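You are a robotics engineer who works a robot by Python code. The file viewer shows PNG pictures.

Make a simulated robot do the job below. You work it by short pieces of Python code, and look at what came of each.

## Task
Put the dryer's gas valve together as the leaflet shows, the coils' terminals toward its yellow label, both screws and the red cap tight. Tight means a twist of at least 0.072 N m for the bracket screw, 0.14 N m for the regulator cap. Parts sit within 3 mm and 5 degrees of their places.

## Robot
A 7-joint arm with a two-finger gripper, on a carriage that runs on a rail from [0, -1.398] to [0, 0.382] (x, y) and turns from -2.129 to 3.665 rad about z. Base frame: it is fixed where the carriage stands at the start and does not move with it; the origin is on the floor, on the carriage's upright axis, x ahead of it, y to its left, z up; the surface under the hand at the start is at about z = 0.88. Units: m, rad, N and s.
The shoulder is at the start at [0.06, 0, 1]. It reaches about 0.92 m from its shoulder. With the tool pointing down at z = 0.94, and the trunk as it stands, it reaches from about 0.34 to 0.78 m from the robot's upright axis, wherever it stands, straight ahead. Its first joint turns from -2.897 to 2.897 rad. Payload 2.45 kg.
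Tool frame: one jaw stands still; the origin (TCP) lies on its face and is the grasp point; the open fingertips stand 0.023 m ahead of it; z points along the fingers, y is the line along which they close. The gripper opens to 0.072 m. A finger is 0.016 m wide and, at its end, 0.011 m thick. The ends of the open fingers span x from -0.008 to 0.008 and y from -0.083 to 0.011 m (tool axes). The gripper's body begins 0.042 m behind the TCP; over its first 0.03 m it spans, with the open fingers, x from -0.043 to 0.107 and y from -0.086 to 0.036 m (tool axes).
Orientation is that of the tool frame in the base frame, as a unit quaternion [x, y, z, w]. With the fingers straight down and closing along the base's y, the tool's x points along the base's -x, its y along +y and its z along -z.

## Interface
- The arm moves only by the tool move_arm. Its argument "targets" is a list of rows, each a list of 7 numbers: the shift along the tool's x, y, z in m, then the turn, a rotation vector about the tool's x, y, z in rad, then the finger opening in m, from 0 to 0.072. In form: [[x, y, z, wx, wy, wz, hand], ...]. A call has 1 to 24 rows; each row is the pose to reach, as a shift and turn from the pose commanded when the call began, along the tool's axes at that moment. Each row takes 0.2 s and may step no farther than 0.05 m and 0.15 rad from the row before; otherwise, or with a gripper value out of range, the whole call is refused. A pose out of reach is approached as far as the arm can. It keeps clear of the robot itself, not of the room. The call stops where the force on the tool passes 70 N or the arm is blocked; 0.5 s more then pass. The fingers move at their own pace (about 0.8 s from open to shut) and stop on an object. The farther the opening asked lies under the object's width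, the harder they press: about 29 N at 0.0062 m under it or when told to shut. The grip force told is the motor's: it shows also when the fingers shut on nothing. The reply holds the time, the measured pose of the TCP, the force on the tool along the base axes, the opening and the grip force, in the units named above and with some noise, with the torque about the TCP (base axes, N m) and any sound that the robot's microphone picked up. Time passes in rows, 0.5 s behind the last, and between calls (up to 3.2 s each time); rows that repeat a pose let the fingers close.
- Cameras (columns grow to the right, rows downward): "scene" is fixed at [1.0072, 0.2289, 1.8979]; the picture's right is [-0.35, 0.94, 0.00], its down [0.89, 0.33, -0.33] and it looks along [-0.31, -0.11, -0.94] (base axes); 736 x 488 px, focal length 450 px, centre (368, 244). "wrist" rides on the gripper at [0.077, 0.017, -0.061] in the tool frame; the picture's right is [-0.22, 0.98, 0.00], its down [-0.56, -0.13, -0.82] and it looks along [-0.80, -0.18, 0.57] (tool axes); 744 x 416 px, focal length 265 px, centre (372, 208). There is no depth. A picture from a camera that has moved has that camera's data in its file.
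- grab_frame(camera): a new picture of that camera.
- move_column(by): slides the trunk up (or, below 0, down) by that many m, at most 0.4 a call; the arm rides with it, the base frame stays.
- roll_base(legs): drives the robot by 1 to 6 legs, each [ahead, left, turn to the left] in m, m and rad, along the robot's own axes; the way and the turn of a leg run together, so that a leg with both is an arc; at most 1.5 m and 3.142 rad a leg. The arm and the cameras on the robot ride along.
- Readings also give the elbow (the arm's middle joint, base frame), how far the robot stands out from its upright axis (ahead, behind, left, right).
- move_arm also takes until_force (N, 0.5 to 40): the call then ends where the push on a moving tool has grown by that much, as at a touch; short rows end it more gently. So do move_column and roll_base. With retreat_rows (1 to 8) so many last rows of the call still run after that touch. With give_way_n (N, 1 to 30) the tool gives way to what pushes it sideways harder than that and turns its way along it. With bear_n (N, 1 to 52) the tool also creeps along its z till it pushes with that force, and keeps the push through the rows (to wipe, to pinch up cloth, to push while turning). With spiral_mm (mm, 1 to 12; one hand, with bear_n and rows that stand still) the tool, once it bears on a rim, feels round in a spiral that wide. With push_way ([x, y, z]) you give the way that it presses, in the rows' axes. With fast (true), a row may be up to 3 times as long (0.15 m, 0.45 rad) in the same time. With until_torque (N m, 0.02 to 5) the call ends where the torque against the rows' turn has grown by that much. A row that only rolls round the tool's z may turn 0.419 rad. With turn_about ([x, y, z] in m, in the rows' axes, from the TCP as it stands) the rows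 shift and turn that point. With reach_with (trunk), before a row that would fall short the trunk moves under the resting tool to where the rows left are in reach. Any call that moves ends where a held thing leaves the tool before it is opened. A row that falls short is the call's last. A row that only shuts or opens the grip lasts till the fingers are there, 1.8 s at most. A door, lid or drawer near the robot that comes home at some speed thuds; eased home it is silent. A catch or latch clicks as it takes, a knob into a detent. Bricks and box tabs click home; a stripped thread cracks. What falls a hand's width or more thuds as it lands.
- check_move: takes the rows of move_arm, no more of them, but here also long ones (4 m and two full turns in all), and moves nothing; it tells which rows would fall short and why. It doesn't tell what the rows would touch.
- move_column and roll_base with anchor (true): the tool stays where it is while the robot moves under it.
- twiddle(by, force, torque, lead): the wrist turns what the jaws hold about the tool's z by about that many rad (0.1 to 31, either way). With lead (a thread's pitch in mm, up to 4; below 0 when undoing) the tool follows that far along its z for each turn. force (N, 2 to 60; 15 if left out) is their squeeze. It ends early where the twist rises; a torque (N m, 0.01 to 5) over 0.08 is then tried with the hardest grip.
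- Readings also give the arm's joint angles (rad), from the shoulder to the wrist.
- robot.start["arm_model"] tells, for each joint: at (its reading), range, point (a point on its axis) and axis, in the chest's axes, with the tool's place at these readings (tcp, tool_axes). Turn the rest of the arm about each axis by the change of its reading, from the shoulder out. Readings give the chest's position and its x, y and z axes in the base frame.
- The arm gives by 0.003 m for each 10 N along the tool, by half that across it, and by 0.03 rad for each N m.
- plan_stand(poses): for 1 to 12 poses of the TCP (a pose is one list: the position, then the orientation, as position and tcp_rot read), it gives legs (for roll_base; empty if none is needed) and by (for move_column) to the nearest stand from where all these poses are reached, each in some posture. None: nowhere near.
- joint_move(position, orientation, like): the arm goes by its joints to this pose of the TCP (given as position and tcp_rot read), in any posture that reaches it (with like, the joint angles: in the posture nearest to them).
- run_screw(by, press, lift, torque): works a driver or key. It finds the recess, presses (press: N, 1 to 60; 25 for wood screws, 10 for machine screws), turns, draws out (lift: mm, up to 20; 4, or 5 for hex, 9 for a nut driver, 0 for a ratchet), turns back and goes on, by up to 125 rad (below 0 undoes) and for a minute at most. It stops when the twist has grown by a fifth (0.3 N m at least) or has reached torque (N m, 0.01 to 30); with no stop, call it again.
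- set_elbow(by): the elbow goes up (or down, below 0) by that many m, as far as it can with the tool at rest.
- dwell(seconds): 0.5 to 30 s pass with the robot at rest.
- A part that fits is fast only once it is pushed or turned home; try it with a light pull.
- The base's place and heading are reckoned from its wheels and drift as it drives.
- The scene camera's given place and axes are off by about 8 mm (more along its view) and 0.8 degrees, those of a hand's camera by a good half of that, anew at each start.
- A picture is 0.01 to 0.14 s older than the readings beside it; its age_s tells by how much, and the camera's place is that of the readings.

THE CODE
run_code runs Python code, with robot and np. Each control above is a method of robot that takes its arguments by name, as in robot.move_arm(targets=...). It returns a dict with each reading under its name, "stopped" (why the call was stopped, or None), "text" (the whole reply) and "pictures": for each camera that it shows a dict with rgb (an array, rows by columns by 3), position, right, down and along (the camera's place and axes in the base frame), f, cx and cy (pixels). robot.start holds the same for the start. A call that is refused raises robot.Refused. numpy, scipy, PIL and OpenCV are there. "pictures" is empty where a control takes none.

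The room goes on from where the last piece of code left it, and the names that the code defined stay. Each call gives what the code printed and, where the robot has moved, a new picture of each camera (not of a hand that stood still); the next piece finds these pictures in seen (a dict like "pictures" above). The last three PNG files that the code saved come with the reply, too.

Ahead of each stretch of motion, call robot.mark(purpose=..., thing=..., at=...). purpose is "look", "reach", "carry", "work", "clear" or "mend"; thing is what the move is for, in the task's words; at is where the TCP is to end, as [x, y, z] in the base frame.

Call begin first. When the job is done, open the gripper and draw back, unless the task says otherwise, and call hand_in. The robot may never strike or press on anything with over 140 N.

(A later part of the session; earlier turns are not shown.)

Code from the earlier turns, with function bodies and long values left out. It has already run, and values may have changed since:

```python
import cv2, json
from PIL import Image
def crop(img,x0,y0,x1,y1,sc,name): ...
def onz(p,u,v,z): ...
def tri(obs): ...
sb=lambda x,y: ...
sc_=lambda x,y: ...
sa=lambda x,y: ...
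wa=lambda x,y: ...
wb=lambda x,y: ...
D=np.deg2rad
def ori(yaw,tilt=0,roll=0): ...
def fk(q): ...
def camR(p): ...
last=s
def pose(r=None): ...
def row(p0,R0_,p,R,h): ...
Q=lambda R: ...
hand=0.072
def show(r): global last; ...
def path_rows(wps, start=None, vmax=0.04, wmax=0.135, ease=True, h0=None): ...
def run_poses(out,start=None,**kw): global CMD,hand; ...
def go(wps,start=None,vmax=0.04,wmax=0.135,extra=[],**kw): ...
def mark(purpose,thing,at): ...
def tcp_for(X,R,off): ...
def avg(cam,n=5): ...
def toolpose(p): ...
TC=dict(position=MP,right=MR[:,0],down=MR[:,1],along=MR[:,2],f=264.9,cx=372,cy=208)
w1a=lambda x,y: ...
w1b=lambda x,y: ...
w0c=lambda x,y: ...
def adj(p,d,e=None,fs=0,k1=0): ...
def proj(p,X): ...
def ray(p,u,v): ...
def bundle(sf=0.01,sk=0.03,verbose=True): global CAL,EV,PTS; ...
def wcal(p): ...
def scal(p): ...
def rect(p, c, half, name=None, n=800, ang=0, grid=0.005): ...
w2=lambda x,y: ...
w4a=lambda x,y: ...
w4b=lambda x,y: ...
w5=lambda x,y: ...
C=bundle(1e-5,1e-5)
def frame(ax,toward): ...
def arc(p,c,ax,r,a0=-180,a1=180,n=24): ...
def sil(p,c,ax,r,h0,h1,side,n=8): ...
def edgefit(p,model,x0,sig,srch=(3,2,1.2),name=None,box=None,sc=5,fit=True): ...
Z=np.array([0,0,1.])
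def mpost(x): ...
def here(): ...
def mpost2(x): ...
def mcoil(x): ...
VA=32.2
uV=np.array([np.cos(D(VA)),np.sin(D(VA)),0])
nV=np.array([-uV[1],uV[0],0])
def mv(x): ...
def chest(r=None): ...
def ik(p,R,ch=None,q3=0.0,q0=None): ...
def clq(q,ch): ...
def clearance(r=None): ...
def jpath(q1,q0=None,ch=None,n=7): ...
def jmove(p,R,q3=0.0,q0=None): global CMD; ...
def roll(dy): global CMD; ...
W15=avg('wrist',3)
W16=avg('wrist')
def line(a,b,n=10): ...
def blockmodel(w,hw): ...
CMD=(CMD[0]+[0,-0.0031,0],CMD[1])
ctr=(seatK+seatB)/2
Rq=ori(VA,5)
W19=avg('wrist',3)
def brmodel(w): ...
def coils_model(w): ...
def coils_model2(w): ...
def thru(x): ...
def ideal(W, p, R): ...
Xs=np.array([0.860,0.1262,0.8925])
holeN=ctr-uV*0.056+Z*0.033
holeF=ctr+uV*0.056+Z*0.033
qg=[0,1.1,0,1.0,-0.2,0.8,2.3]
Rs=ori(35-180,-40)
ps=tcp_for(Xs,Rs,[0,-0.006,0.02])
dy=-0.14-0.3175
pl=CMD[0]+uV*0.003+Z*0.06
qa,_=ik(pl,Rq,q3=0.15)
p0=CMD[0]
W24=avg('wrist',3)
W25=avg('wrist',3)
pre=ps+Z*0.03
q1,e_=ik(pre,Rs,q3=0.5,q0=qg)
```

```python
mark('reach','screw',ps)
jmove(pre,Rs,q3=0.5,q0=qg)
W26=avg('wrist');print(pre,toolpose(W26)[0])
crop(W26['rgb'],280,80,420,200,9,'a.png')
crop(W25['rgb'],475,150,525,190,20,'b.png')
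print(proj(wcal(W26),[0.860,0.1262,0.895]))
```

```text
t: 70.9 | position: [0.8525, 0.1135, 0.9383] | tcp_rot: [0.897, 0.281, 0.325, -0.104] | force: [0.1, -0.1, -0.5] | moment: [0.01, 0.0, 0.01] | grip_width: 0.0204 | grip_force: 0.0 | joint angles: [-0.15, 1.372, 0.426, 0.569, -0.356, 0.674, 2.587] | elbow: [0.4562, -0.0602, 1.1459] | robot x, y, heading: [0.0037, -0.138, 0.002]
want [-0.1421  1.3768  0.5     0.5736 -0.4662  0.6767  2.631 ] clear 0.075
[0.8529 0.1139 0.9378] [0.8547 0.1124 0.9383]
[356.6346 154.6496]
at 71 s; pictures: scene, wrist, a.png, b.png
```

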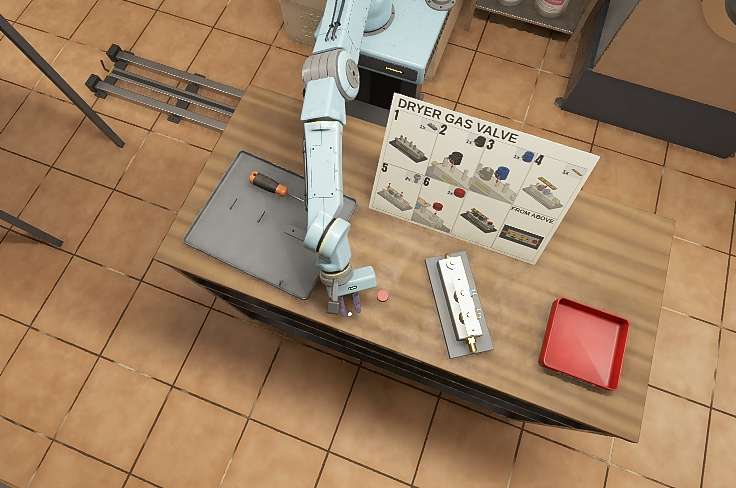

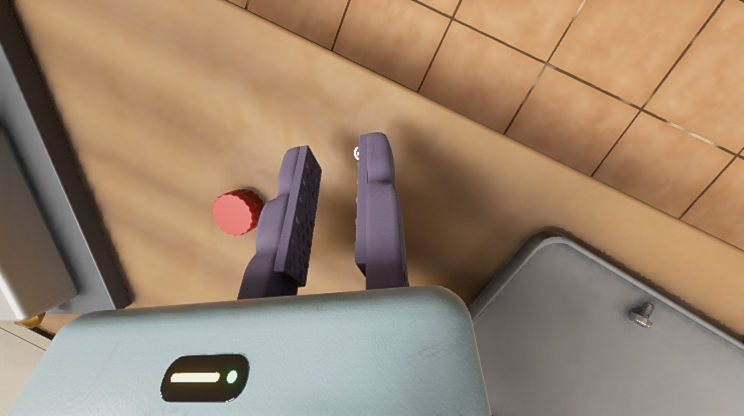

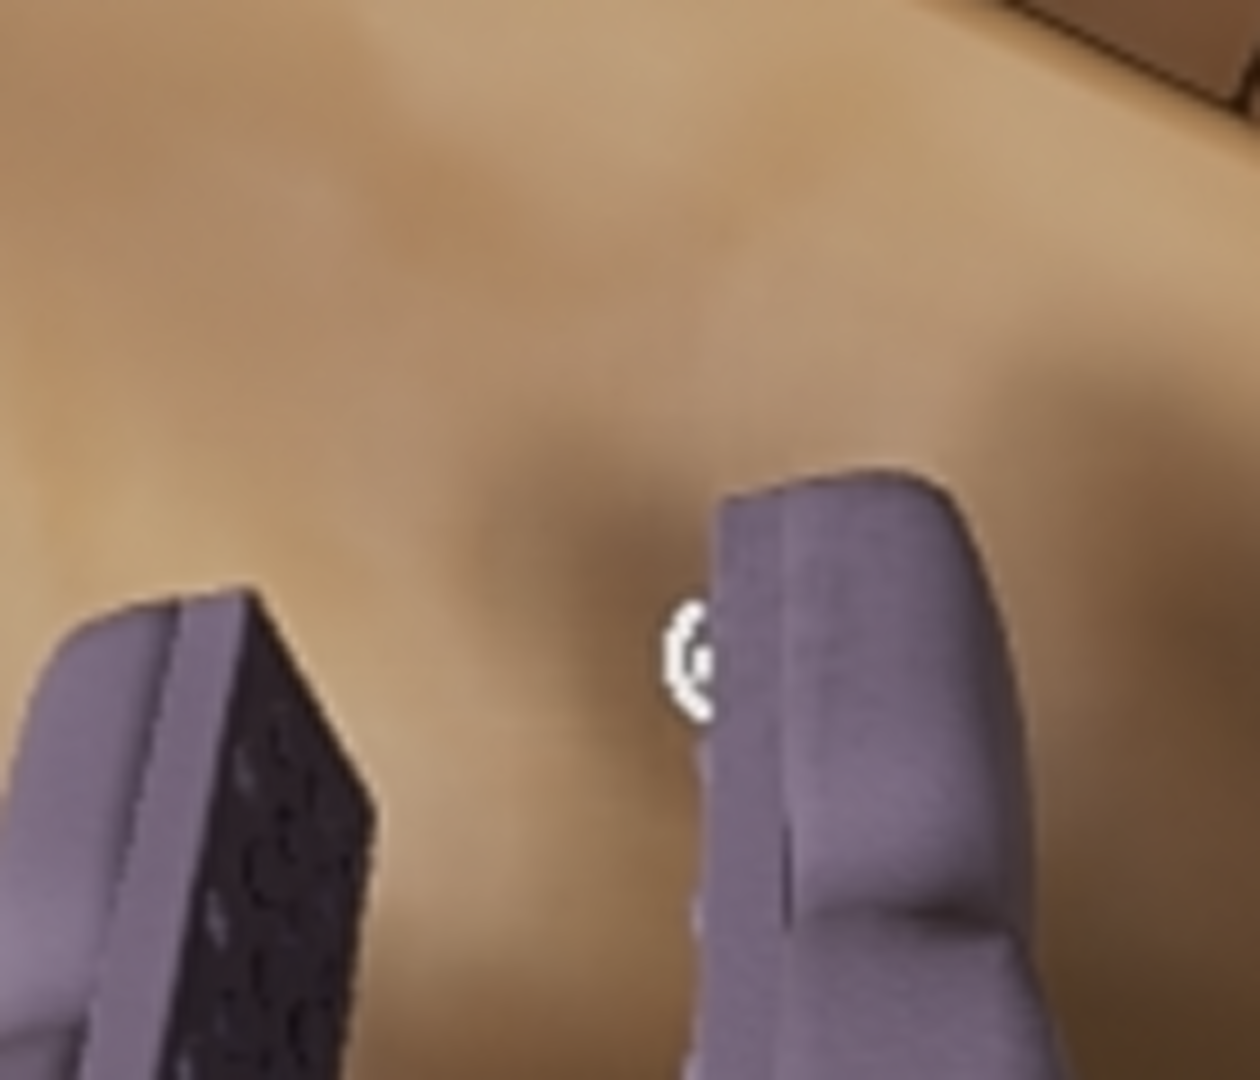

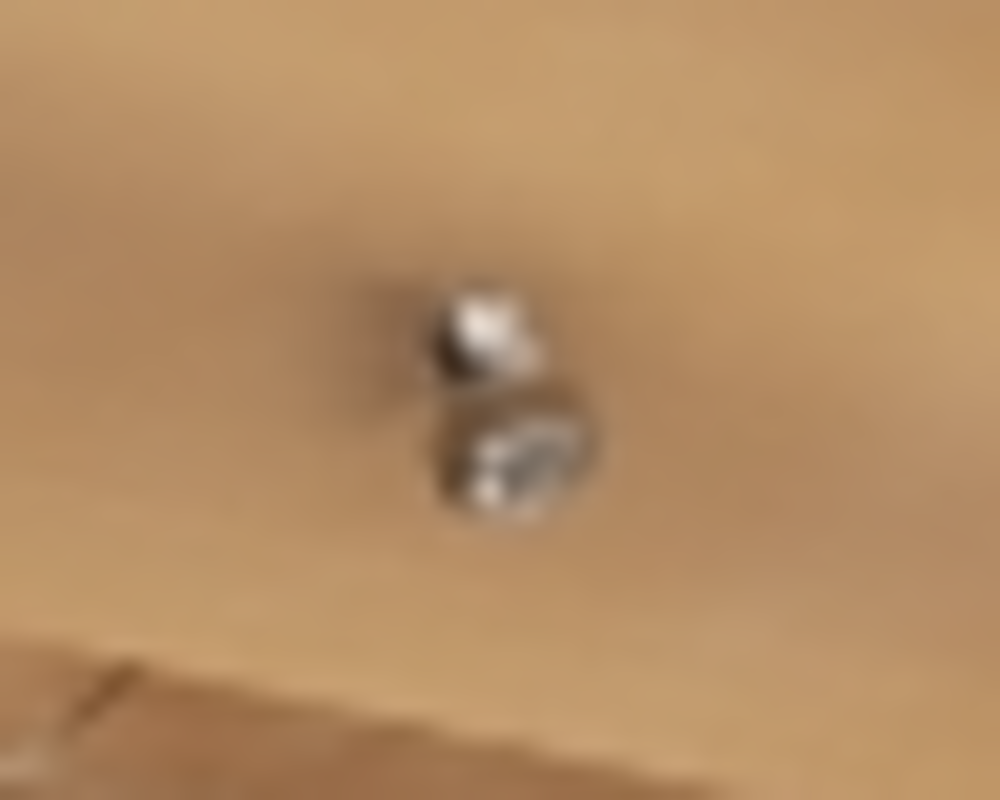

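```python
Xl=np.array([0.847,-0.054,0.888])
a=rect(ideal(W26,pre,Rs),Xl,0.02,n=700);b=rect(wcal(W15),Xl,0.02,n=700)
Image.fromarray(np.hstack([a,b])).save('a.png')
def side(p,c,half=0.015,n=600):
    # upright plane through c that faces the camera
    d=p['position']-c;d[2]=0;d/=np.linalg.norm(d);u=np.cross(Z,d)
    t=(np.arange(n)+0.5)/n*2*half-half; A,B=np.meshgrid(t,-t)
    X=np.array(c)+A[...,None]*u+B[...,None]*Z; uv=(proj(p,X)-0.5).astype(np.float32)
    im=np.clip(cv2.remap(p['rgb'].astype(np.float32),uv[...,0],uv[...,1],cv2.INTER_CUBIC),0,255).astype(np.uint8).copy()
    k=int(half/0.0025)
    for i in range(-k,k+1):
        for j in range(-k,k+1): cv2.circle(im,(int(n/2+i*.0025/half*n/2),int(n/2+j*.0025/half*n/2)),3 if i==j==0 else 1,(0,255,0),-1)
    return im
c=np.array([0.860,0.1262,0.8875])
Image.fromarray(np.hstack([side(C['W4'],c,n=480),side(wcal(W19),c,n=480),side(wcal(W25),c,n=480)])).save('b.png')
print(tri([(ideal(W26,pre,Rs),360.6,153.3),(C['W4'],*w4b(260,772)),(wcal(W25),475+520/20,150+465/20),(wcal(W19),490+488/20,155+485/20)]))
crop(W26['rgb'],610,285,675,345,16,'c.png')
```

```text
(array([0.86  , 0.1261, 0.8937]), array([0.0002, 0.0001, 0.0006, 0.0004]))
at 71 s; pictures: a.png, b.png, c.png
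```

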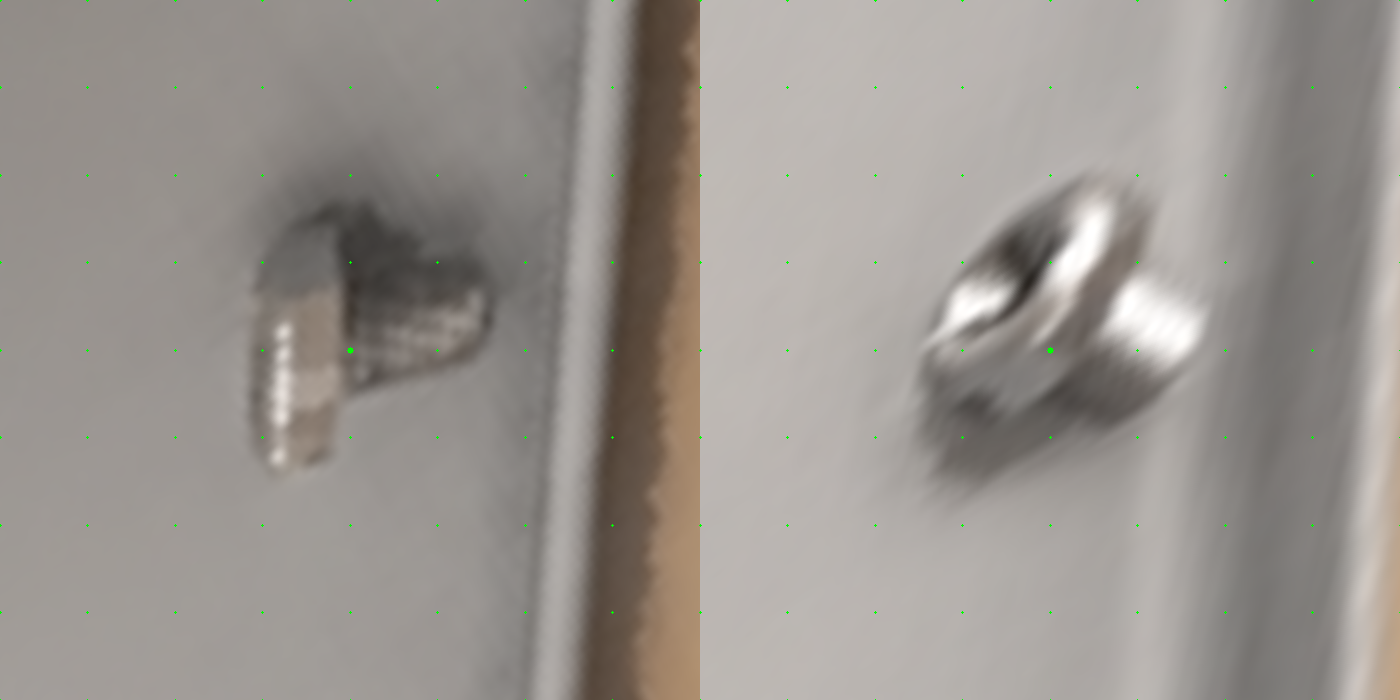

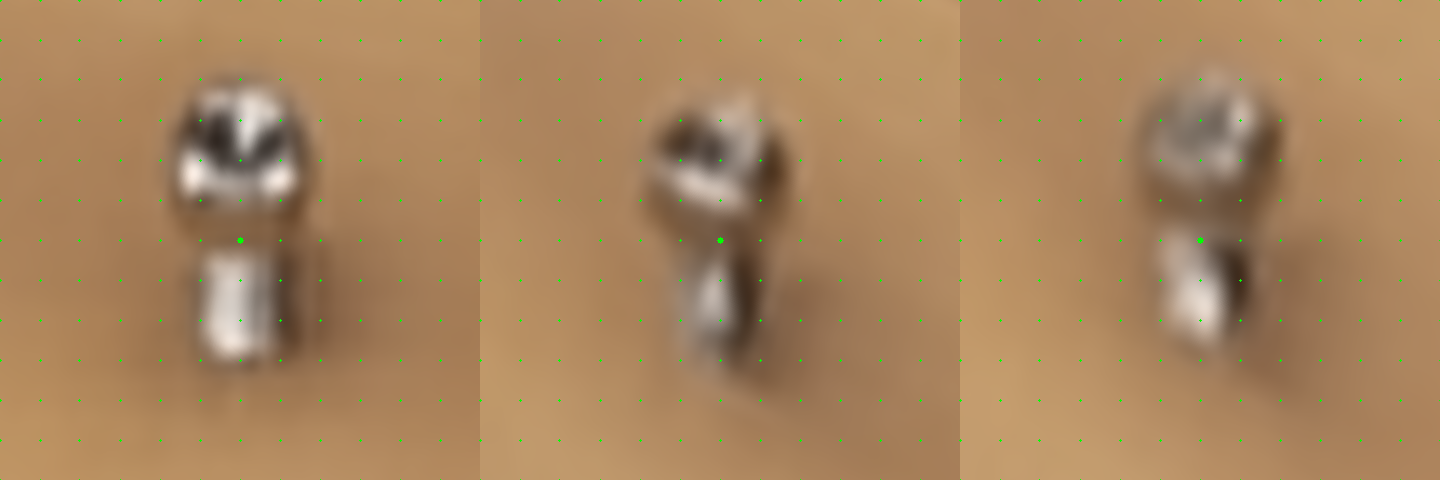

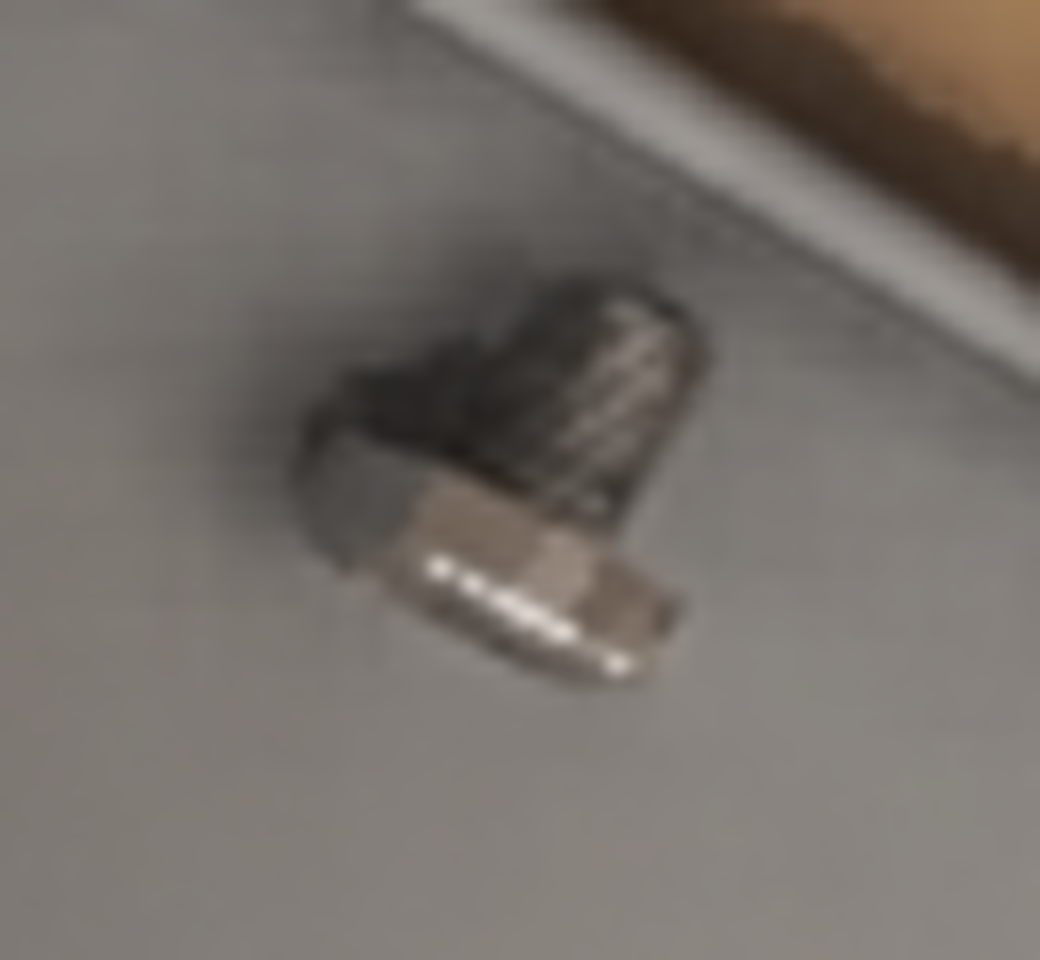

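```python
fs=np.array([np.cos(D(35)),np.sin(D(35)),0]);ys=Rs[:,1]
ps=tcp_for(np.array([0.860,0.1261,0.8885])-fs*0.0004+ys*0.0068,Rs,[-0.008,0,0.023])
mark('reach','screw',ps)
r=go([(ps,Rs,0.0145)],start=CMD,vmax=0.01);print(ps,clearance())
W27=avg('wrist');print(toolpose(W27)[0])
w=ideal(W27,ps,Rs)
edgefit(w,lambda x:[arc(w,x[:3],Z,0.0047),line(ps+Rs@[0.008,0,0.023],ps+Rs@[-0.008,0,0.023]),line(ps+Rs@[0.008,-0.0145,0.023],ps+Rs@[-0.008,-0.0145,0.023])],[0.860,0.1261,0.8925],None,name='a.png',box=(300,115,390,190),sc=14,fit=False)
```

```text
t: 72.0 | position: [0.8568, 0.1154, 0.9116] | tcp_rot: [0.897, 0.281, 0.325, -0.104] | force: [0.4, -0.2, 1.0] | moment: [0.0, -0.01, -0.01] | grip_width: 0.0146 | grip_force: 0.1 | joint angles: [-0.166, 1.442, 0.428, 0.485, -0.349, 0.688, 2.559] | elbow: [0.4596, -0.0544, 1.1212] | joints allow a turn about the tool's z of: [0.524, -5.76] | robot x, y, heading: [0.0037, -0.138, 0.002]
[0.8565 0.1153 0.9113] 0.066
[0.8566 0.1152 0.9136]
at 72 s; pictures: scene, wrist, a.png
```

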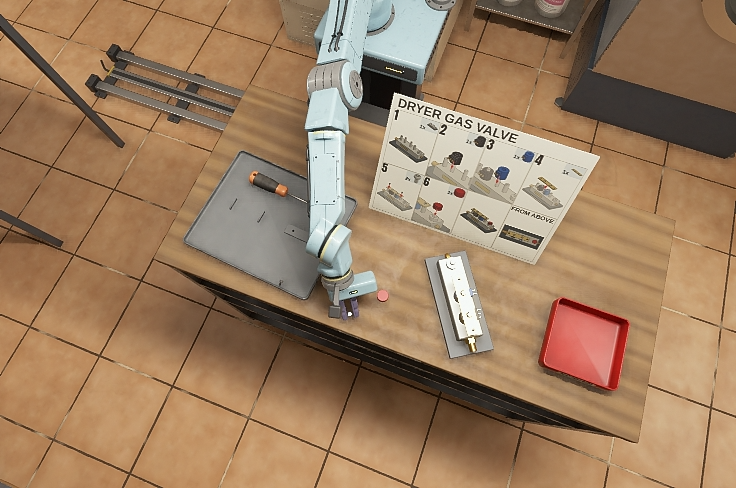

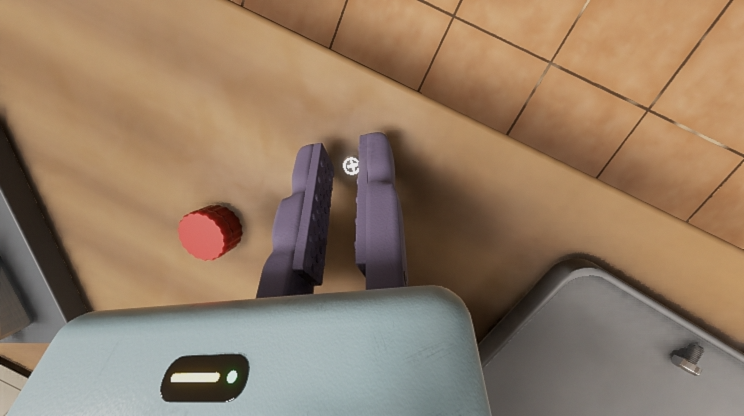

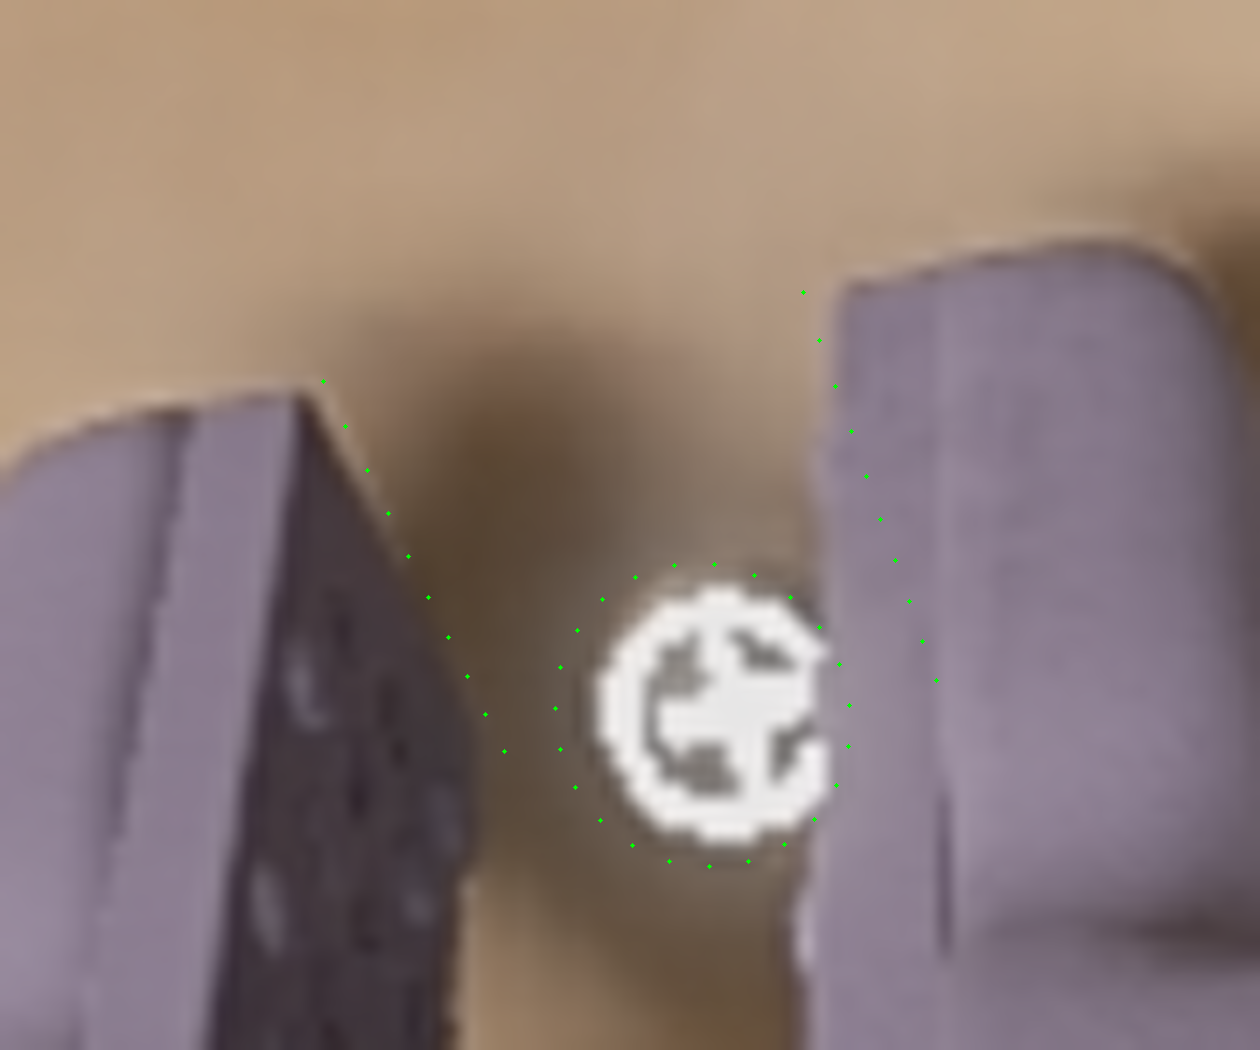

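```python
p2=ps-ys*0.0009-Z*0.0005
mark('reach','screw',p2)
r=run_poses([(p2,Rs,0.0145),(p2,Rs,0.0145),(p2,Rs,0.003)],start=CMD)
W28=avg('wrist',3)
assert 0.006<r['grip_width']<0.011
mark('carry','screw',holeN+Z*0.03)
r=go([(p2+Z*0.05-fs*0.015,Rs,hand)],start=CMD,vmax=0.025)
W29=avg('wrist',3);S3=avg('scene')
def two(Ws,box,sc,name):
    Image.fromarray(np.clip(np.hstack([cv2.resize(W['rgb'][box[1]:box[3],box[0]:box[2]],None,fx=sc,fy=sc,interpolation=cv2.INTER_CUBIC) for W in Ws]),0,255).astype(np.uint8)).save(name)
two([W28,W29],(320,125,380,195),12,'a.png')
```

```text
t: 73.2 | position: [0.8564, 0.1156, 0.9107] | tcp_rot: [0.897, 0.281, 0.325, -0.104] | force: [0.3, 0.1, 0.5] | mean force: [0.16, 0.06, 0.12] | moment: [0.01, 0.05, 0.03] | grip_width: 0.008 | grip_force: 22.3 | joint angles: [-0.168, 1.443, 0.426, 0.485, -0.349, 0.686, 2.56] | elbow: [0.4596, -0.0544, 1.1212] | joints allow a turn about the tool's z of: [0.524, -5.76] | robot x, y, heading: [0.0037, -0.138, 0.002]
t: 74.6 | position: [0.844, 0.1082, 0.961] | tcp_rot: [0.897, 0.281, 0.325, -0.104] | force: [-0.2, -0.2, 0.8] | moment: [-0.01, 0.04, -0.01] | grip_width: 0.008 | grip_force: 21.5 | joint angles: [-0.124, 1.278, 0.408, 0.716, -0.323, 0.614, 2.616] | elbow: [0.4497, -0.0741, 1.1822] | joints allow a turn about the tool's z of: [0.873, -5.934] | robot x, y, heading: [0.0037, -0.138, 0.002]
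at 75 s; pictures: scene, wrist, a.png
```

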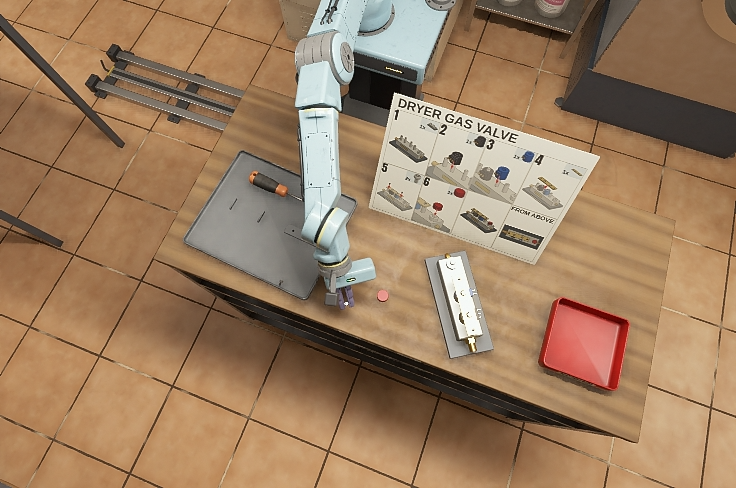

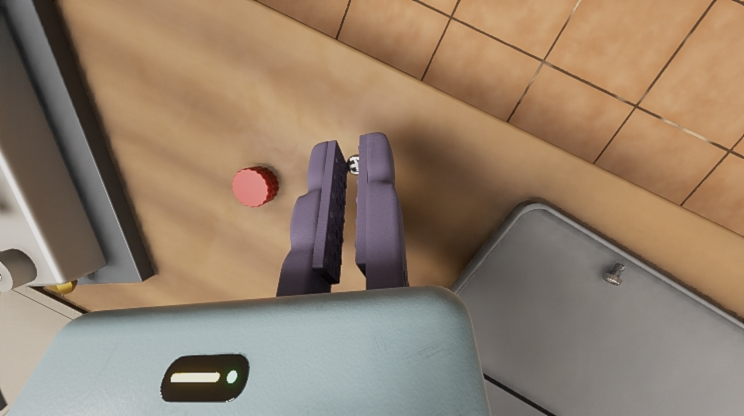

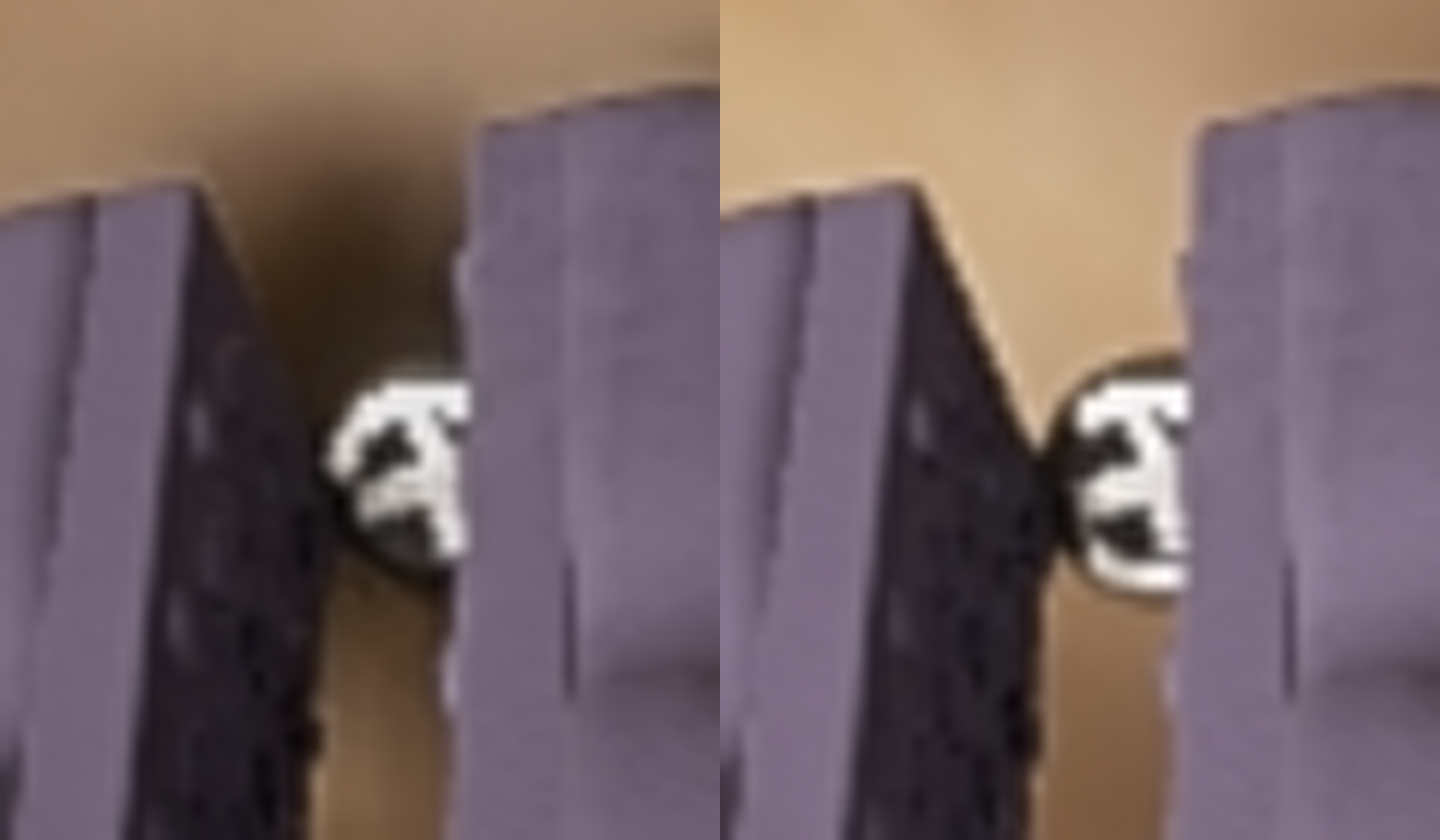

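```python
tc=wcal(TC);o,d=ray(tc,356.4,164.8);dn=Rs.T@-Z;corner=np.array([-0.008,0,0.023])
t=((corner-o)@dn-0.0045)/(d@dn);head_t=o+d*t;print(head_t)
tip_t=head_t+dn*0.0115
R1=ori(98-180,-40);pin=tcp_for(holeN,R1,tip_t);f1=np.array([np.cos(D(98)),np.sin(D(98)),0])
pre=pin+Z*0.022-f1*0.014;dy=0.36
q1,e_=ik(pre-[0,dy,0],R1,q3=0);print(q1,e_);jpath(q1);cl=[clq(q1,chest()+[0,y,0]) for y in (0.1,0.2,0.3,0.36)];print(cl)
for yw in (98,70,45,20):
    R_=ori(yw-180,-40);q,e_=ik(tcp_for(holeN-Z*0.004,R_,tip_t),R_,chest()+[0,dy,0],q0=q1);print(yw,q.round(2),round(e_,4),clq(q,chest()+[0,dy,0]))
```

```text
[-0.0046 -0.0038  0.0199]
[0.042  1.0593 0.     0.9869 0.2457 1.5746 0.6605] 9.015010959956271e-13
  tcp [0.8457 0.0998 0.9595] z [ 0.5284  0.3655 -0.7663] cam [0.8718 0.0968 1.0556] clear 0.09
  tcp [0.826  0.0685 0.9528] z [ 0.4069  0.355  -0.8417] cam [0.8579 0.0819 1.0463] clear 0.107
  tcp [0.804  0.039  0.9519] z [ 0.2798  0.3661 -0.8875] cam [0.8381 0.0647 1.042 ] clear 0.124
  tcp [0.7812 0.0121 0.9573] z [ 0.157   0.4014 -0.9024] cam [0.8141 0.0452 1.0453] clear 0.142
  tcp [ 0.759  -0.0121  0.9689] z [ 0.0484  0.4608 -0.8862] cam [0.7879 0.023  1.0576] clear 0.16
  tcp [ 0.7388 -0.034   0.9869] z [-0.0363  0.5412 -0.8401] cam [ 0.7614 -0.0026  1.0787] clear 0.177
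  tcp [ 0.7219 -0.0542  1.0108] z [-0.0895  0.6365 -0.766 ] cam [ 0.736  -0.0323  1.107 ] clear 0.193
[0.11, 0.055, 0.052, 0.052]
98 [0.02 1.09 0.   1.01 0.29 1.51 0.66] 0.0 0.042
70 [ 0.02  0.93 -0.    1.37  0.69  0.98  0.98] 0.0 0.075
45 [-0.03  0.83 -0.    1.59  1.1   0.56  1.17] 0.0 0.062
20 [-0.12  0.79 -0.    1.7   1.75  0.18  1.12] 0.0 0.047
at 75 s; pictures: none, as the robot has not moved
```

```python
head_t[1]=-0.0039;tip_t=head_t+dn*0.0115
Y1=94;R1=ori(Y1-180,-40);pin=tcp_for(holeN,R1,tip_t);f1=np.array([np.cos(D(Y1)),np.sin(D(Y1)),0])
pre=pin+Z*0.020-f1*0.016
mark('carry','screw',pin)
jmove(pre-[0,dy,0],R1)
assert min(clq(last['joint angles'],chest()+[0,y,0]) for y in (0.2,0.3,0.36))>0.04
roll(dy)
W30=avg('wrist');print(toolpose(W30)[0])
crop(W30['rgb'],220,60,440,230,6,'a.png')
rect(wcal(W30),holeN+uV*0.03,0.06,'b.png',ang=VA,n=1000)
```

```text
t: 78.4 | position: [0.7207, -0.0572, 1.0088] | tcp_rot: [0.64, 0.687, 0.235, -0.251] | force: [-0.1, 0.2, 0.4] | moment: [0.02, 0.0, 0.01] | grip_width: 0.008 | grip_force: 21.9 | joint angles: [0.059, 1.035, 0.005, 1.051, 0.304, 1.489, 0.709] | elbow: [0.4272, -0.1578, 1.2731] | robot x, y, heading: [0.0037, -0.138, 0.002]
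want [0.0475 1.0324 0.     1.0532 0.3051 1.4887 0.711 ] clear 0.202
t: 81.1 | position: [0.7226, 0.3055, 1.009] | tcp_rot: [0.641, 0.686, 0.235, -0.251] | force: [0.3, 0.2, -0.1] | moment: [0.01, 0.0, 0.01] | grip_width: 0.008 | grip_force: 21.6 | joint angles: [0.059, 1.035, 0.005, 1.051, 0.302, 1.489, 0.709] | elbow: [0.4287, 0.2032, 1.2736] | robot x, y, heading: [0.0007, 0.2206, 0.006]
[0.7206 0.3033 1.0088] [-0.0001  0.2218  1.0996] 0.062
[0.7224 0.3059 1.0092]
at 81 s; pictures: scene, wrist, a.png, b.png
```

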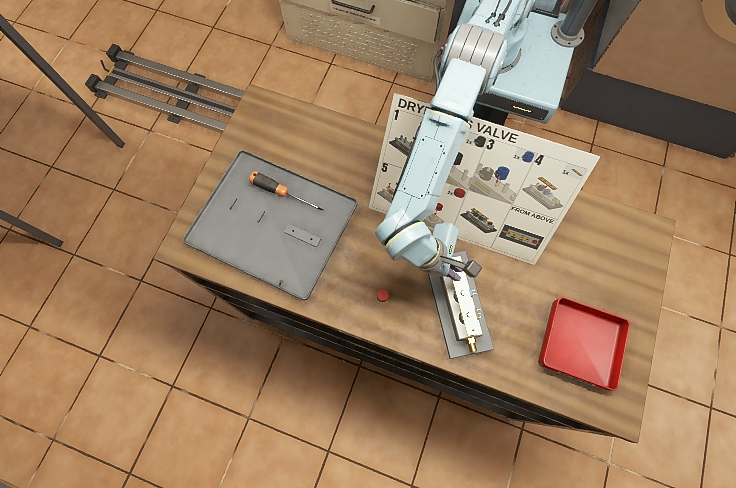

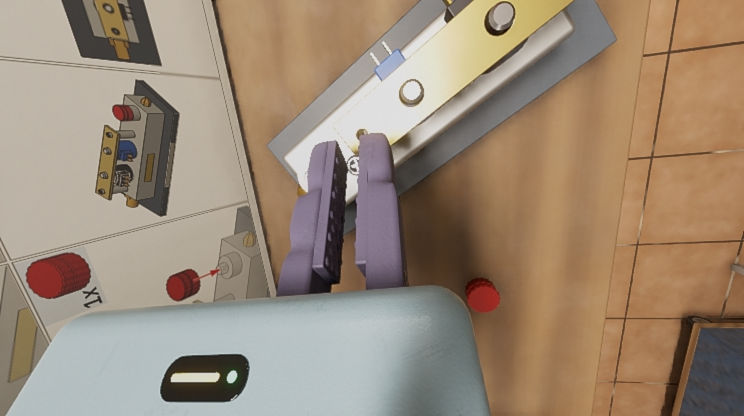

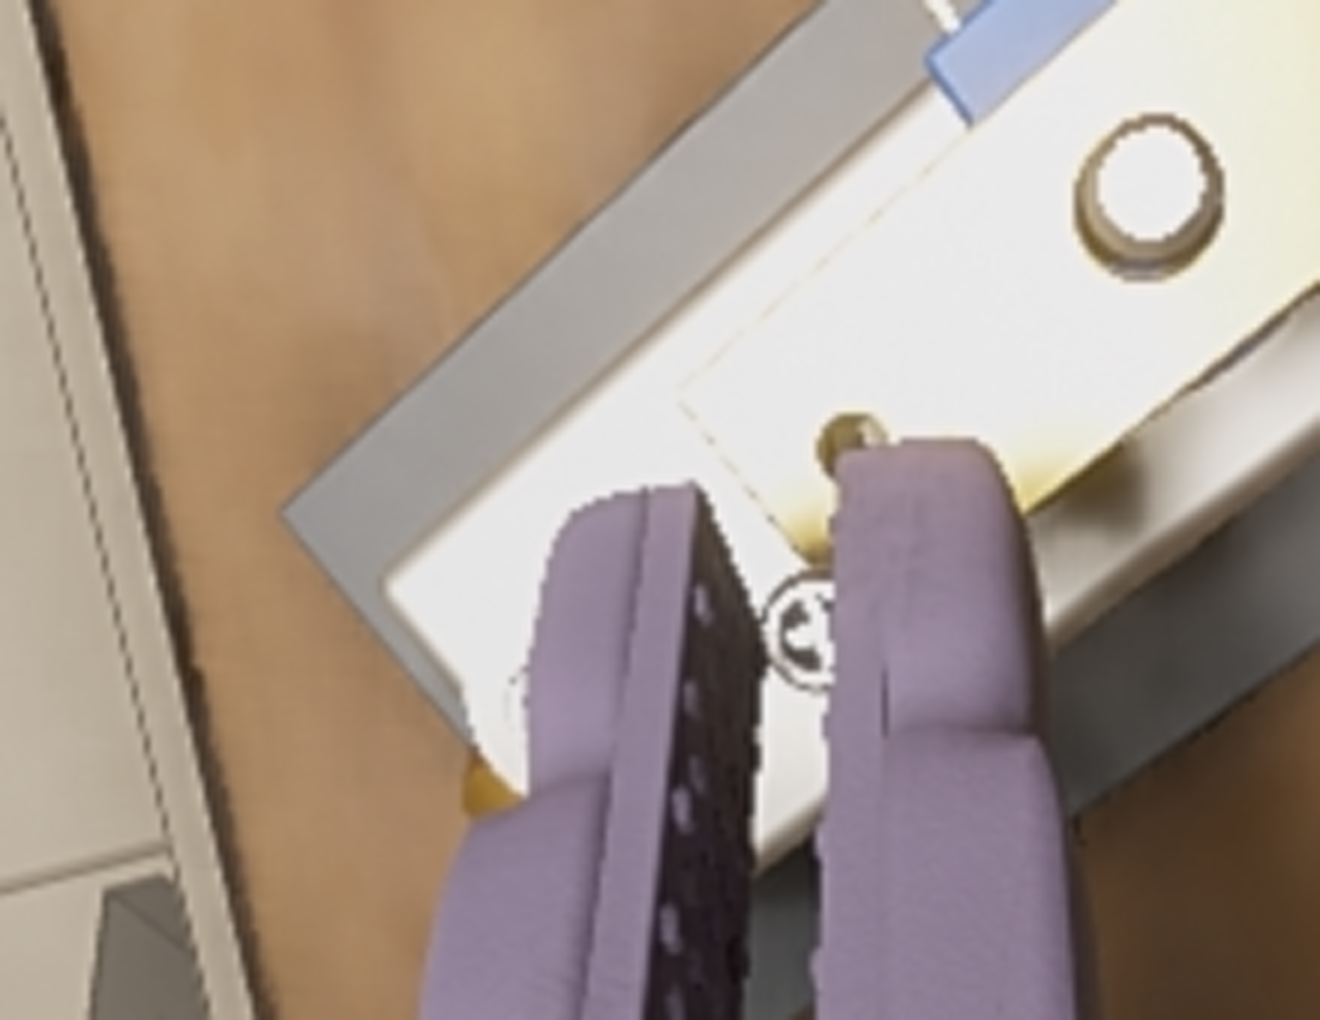

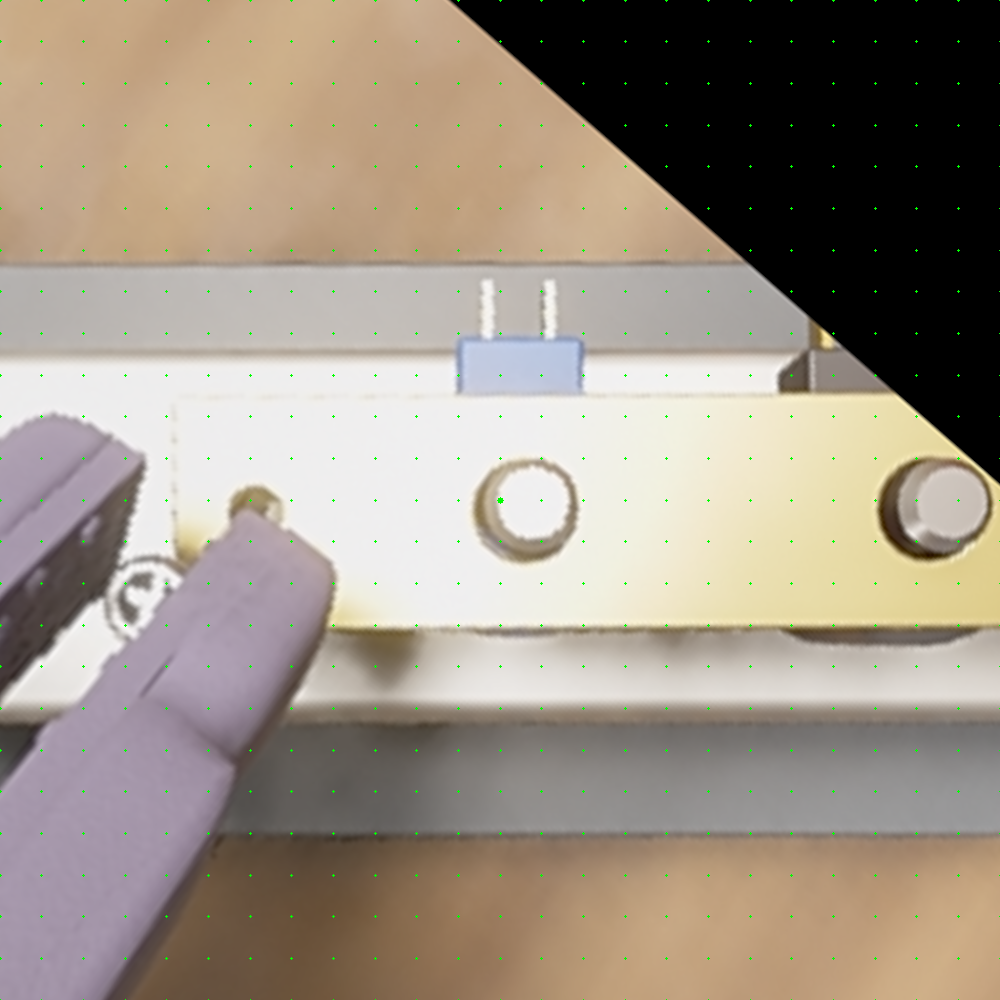

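```python
w=wcal(W30);tp,tR=toolpose(W30)
def unrect(c,half,n,ang,px,py):
    u=np.array([np.cos(D(ang)),np.sin(D(ang)),0]);v=np.array([-u[1],u[0],0]);return np.array(c)+u*(px/n*2-1)*half-v*(py/n*2-1)*half
def atz(w,X,z): o=w['position'];return o+(X-o)*(z-o[2])/(X[2]-o[2])
U=lambda px,py,z:atz(w,unrect(holeN+uV*0.03,0.06,1000,VA,px,py),z)
zb=0.960
hN=U(256,512,zb);hB=U(526,511,zb);hK=U(931,509,zb);pB=U(531,501,zb+0.005);pK=U(947,500,zb+0.005)
for X in (hN,hB,hK,pB,pK): print(X,(X-holeN)@uV,(X-holeN)@nV)
tgt=(hN+(pB-uV*0.032))/2;tgt[2]=zb
tipnow=tp+tR@tip_t;dl=tgt-tipnow;print(tipnow,dl,Q(tR),Q(R1))
cur=pin-dl
mark('carry','screw',pin)
r=go([(pin+Z*0.008,R1,hand),(pin+Z*0.002,R1,hand)],start=(cur,R1),vmax=0.008);print(CMD[0])
W31=avg('wrist');print(toolpose(W31)[0])
rect(ideal(W31,*CMD),holeN+uV*0.03,0.06,'b.png',ang=VA,n=1000)
```

```text
[0.7165 0.3274 0.96  ] 0.0008609290960041512 -0.0015434343237177282
[0.7436 0.3447 0.96  ] 0.03303792230503485 -0.0014242602747953225
[0.7843 0.3706 0.96  ] 0.08130341211858114 -0.001185912176950685
[0.7434 0.3453 0.965 ] 0.0332027552978795 -0.0007951187134320841
[0.7839 0.3709 0.965 ] 0.08106118140803083 -0.0006800744198979891
[0.7179 0.3149 0.9794] [-0.0015  0.0129 -0.0194] [0.6400405453948661, 0.6875627982991276, 0.2345868555361317, -0.2501489673282415] [0.6408688263388208, 0.6872476765959936, 0.23325717685644676, -0.25013769784954704]
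t: 82.1 | position: [0.7193, 0.3192, 0.9908] | tcp_rot: [0.64, 0.687, 0.235, -0.251] | force: [-0.9, -0.2, 0.1] | moment: [0.0, 0.0, 0.0] | grip_width: 0.008 | grip_force: 21.7 | joint angles: [0.042, 1.051, 0.01, 1.073, 0.333, 1.438, 0.716] | elbow: [0.4339, 0.2109, 1.2664] | joints allow a turn about the tool's z of: [3.142, -4.363] | robot x, y, heading: [0.0008, 0.221, 0.006]
[0.7194 0.3193 0.9908]
[0.7208 0.3192 0.9922]
at 82 s; pictures: scene, wrist, b.png
```

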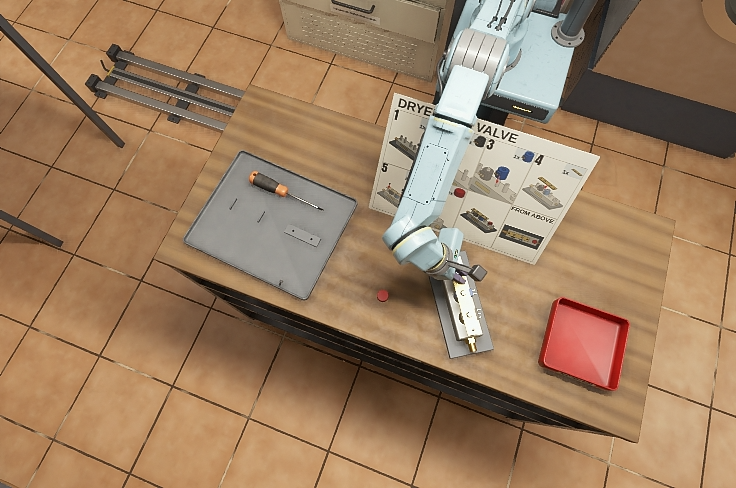

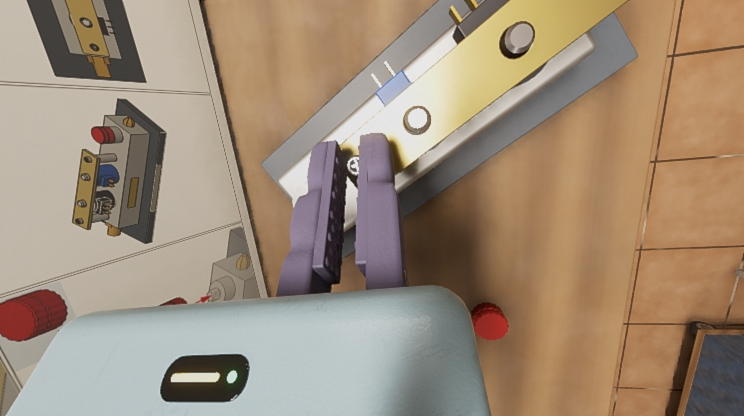

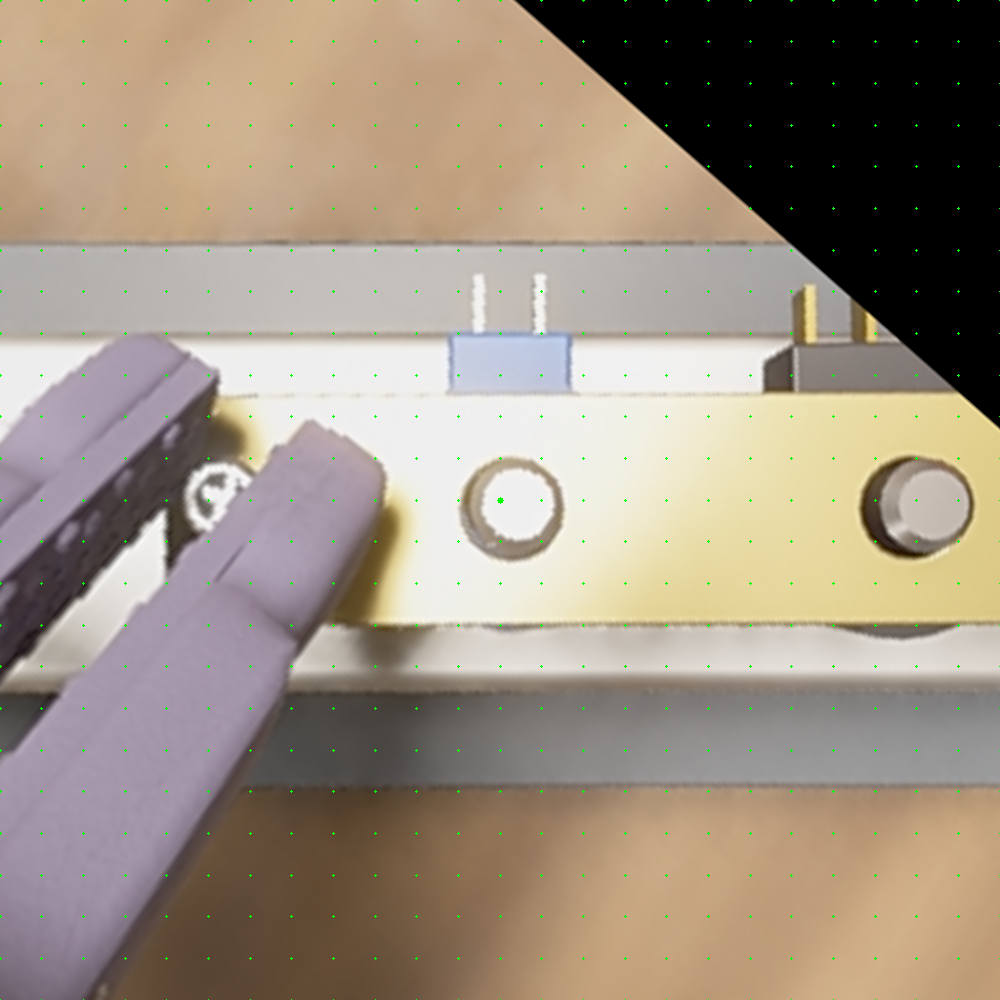

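```python
dl=-uV*0.0004-nV*0.0010
cur=(CMD[0]-dl,R1)
mark('carry','screw',pin-Z*0.004)
r=run_poses([(pin+Z*h,R1,hand) for h in (0.002,0.001,0,-0.001,-0.002,-0.003,-0.004,-0.005,-0.006,-0.007,-0.008)],start=cur,until_force=3);print(pin)
W32=avg('wrist',3);print(toolpose(W32)[0],fk(last['joint angles'])[0][7]+chest())
two([W31,W32],(320,90,440,200),6,'a.png')
rect(ideal(W32,np.array([pin[0],pin[1],last['position'][2]]),R1),holeN+uV*0.03,0.06,'b.png',ang=VA,n=1000)
```

```text
t: 84.1 | position: [0.7201, 0.3198, 0.9851] | tcp_rot: [0.641, 0.687, 0.235, -0.251] | force: [-0.3, 0.8, 0.1] | moment: [0.0, 0.02, -0.02] | grip_width: 0.008 | grip_force: 21.6 | joint angles: [0.044, 1.059, 0.01, 1.072, 0.337, 1.431, 0.712] | elbow: [0.4303, 0.2113, 1.2648] | joints allow a turn about the tool's z of: [3.142, -4.363] | robot x, y, heading: [0.0008, 0.221, 0.006] | stopped in row 7: the force on the tool changed by as much as was asked; the commanded pose now lies on the row's line, as far along as the tool got
STOPPED stopped in row 7: the force on the tool changed by as much as was asked; the commanded pose now lies on the row's line, as far along as the tool got
[0.7194 0.3193 0.9888]
[0.7204 0.3192 0.9866] [0.7216 0.3142 0.987 ]
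at 84 s; pictures: scene, wrist, a.png, b.png
```

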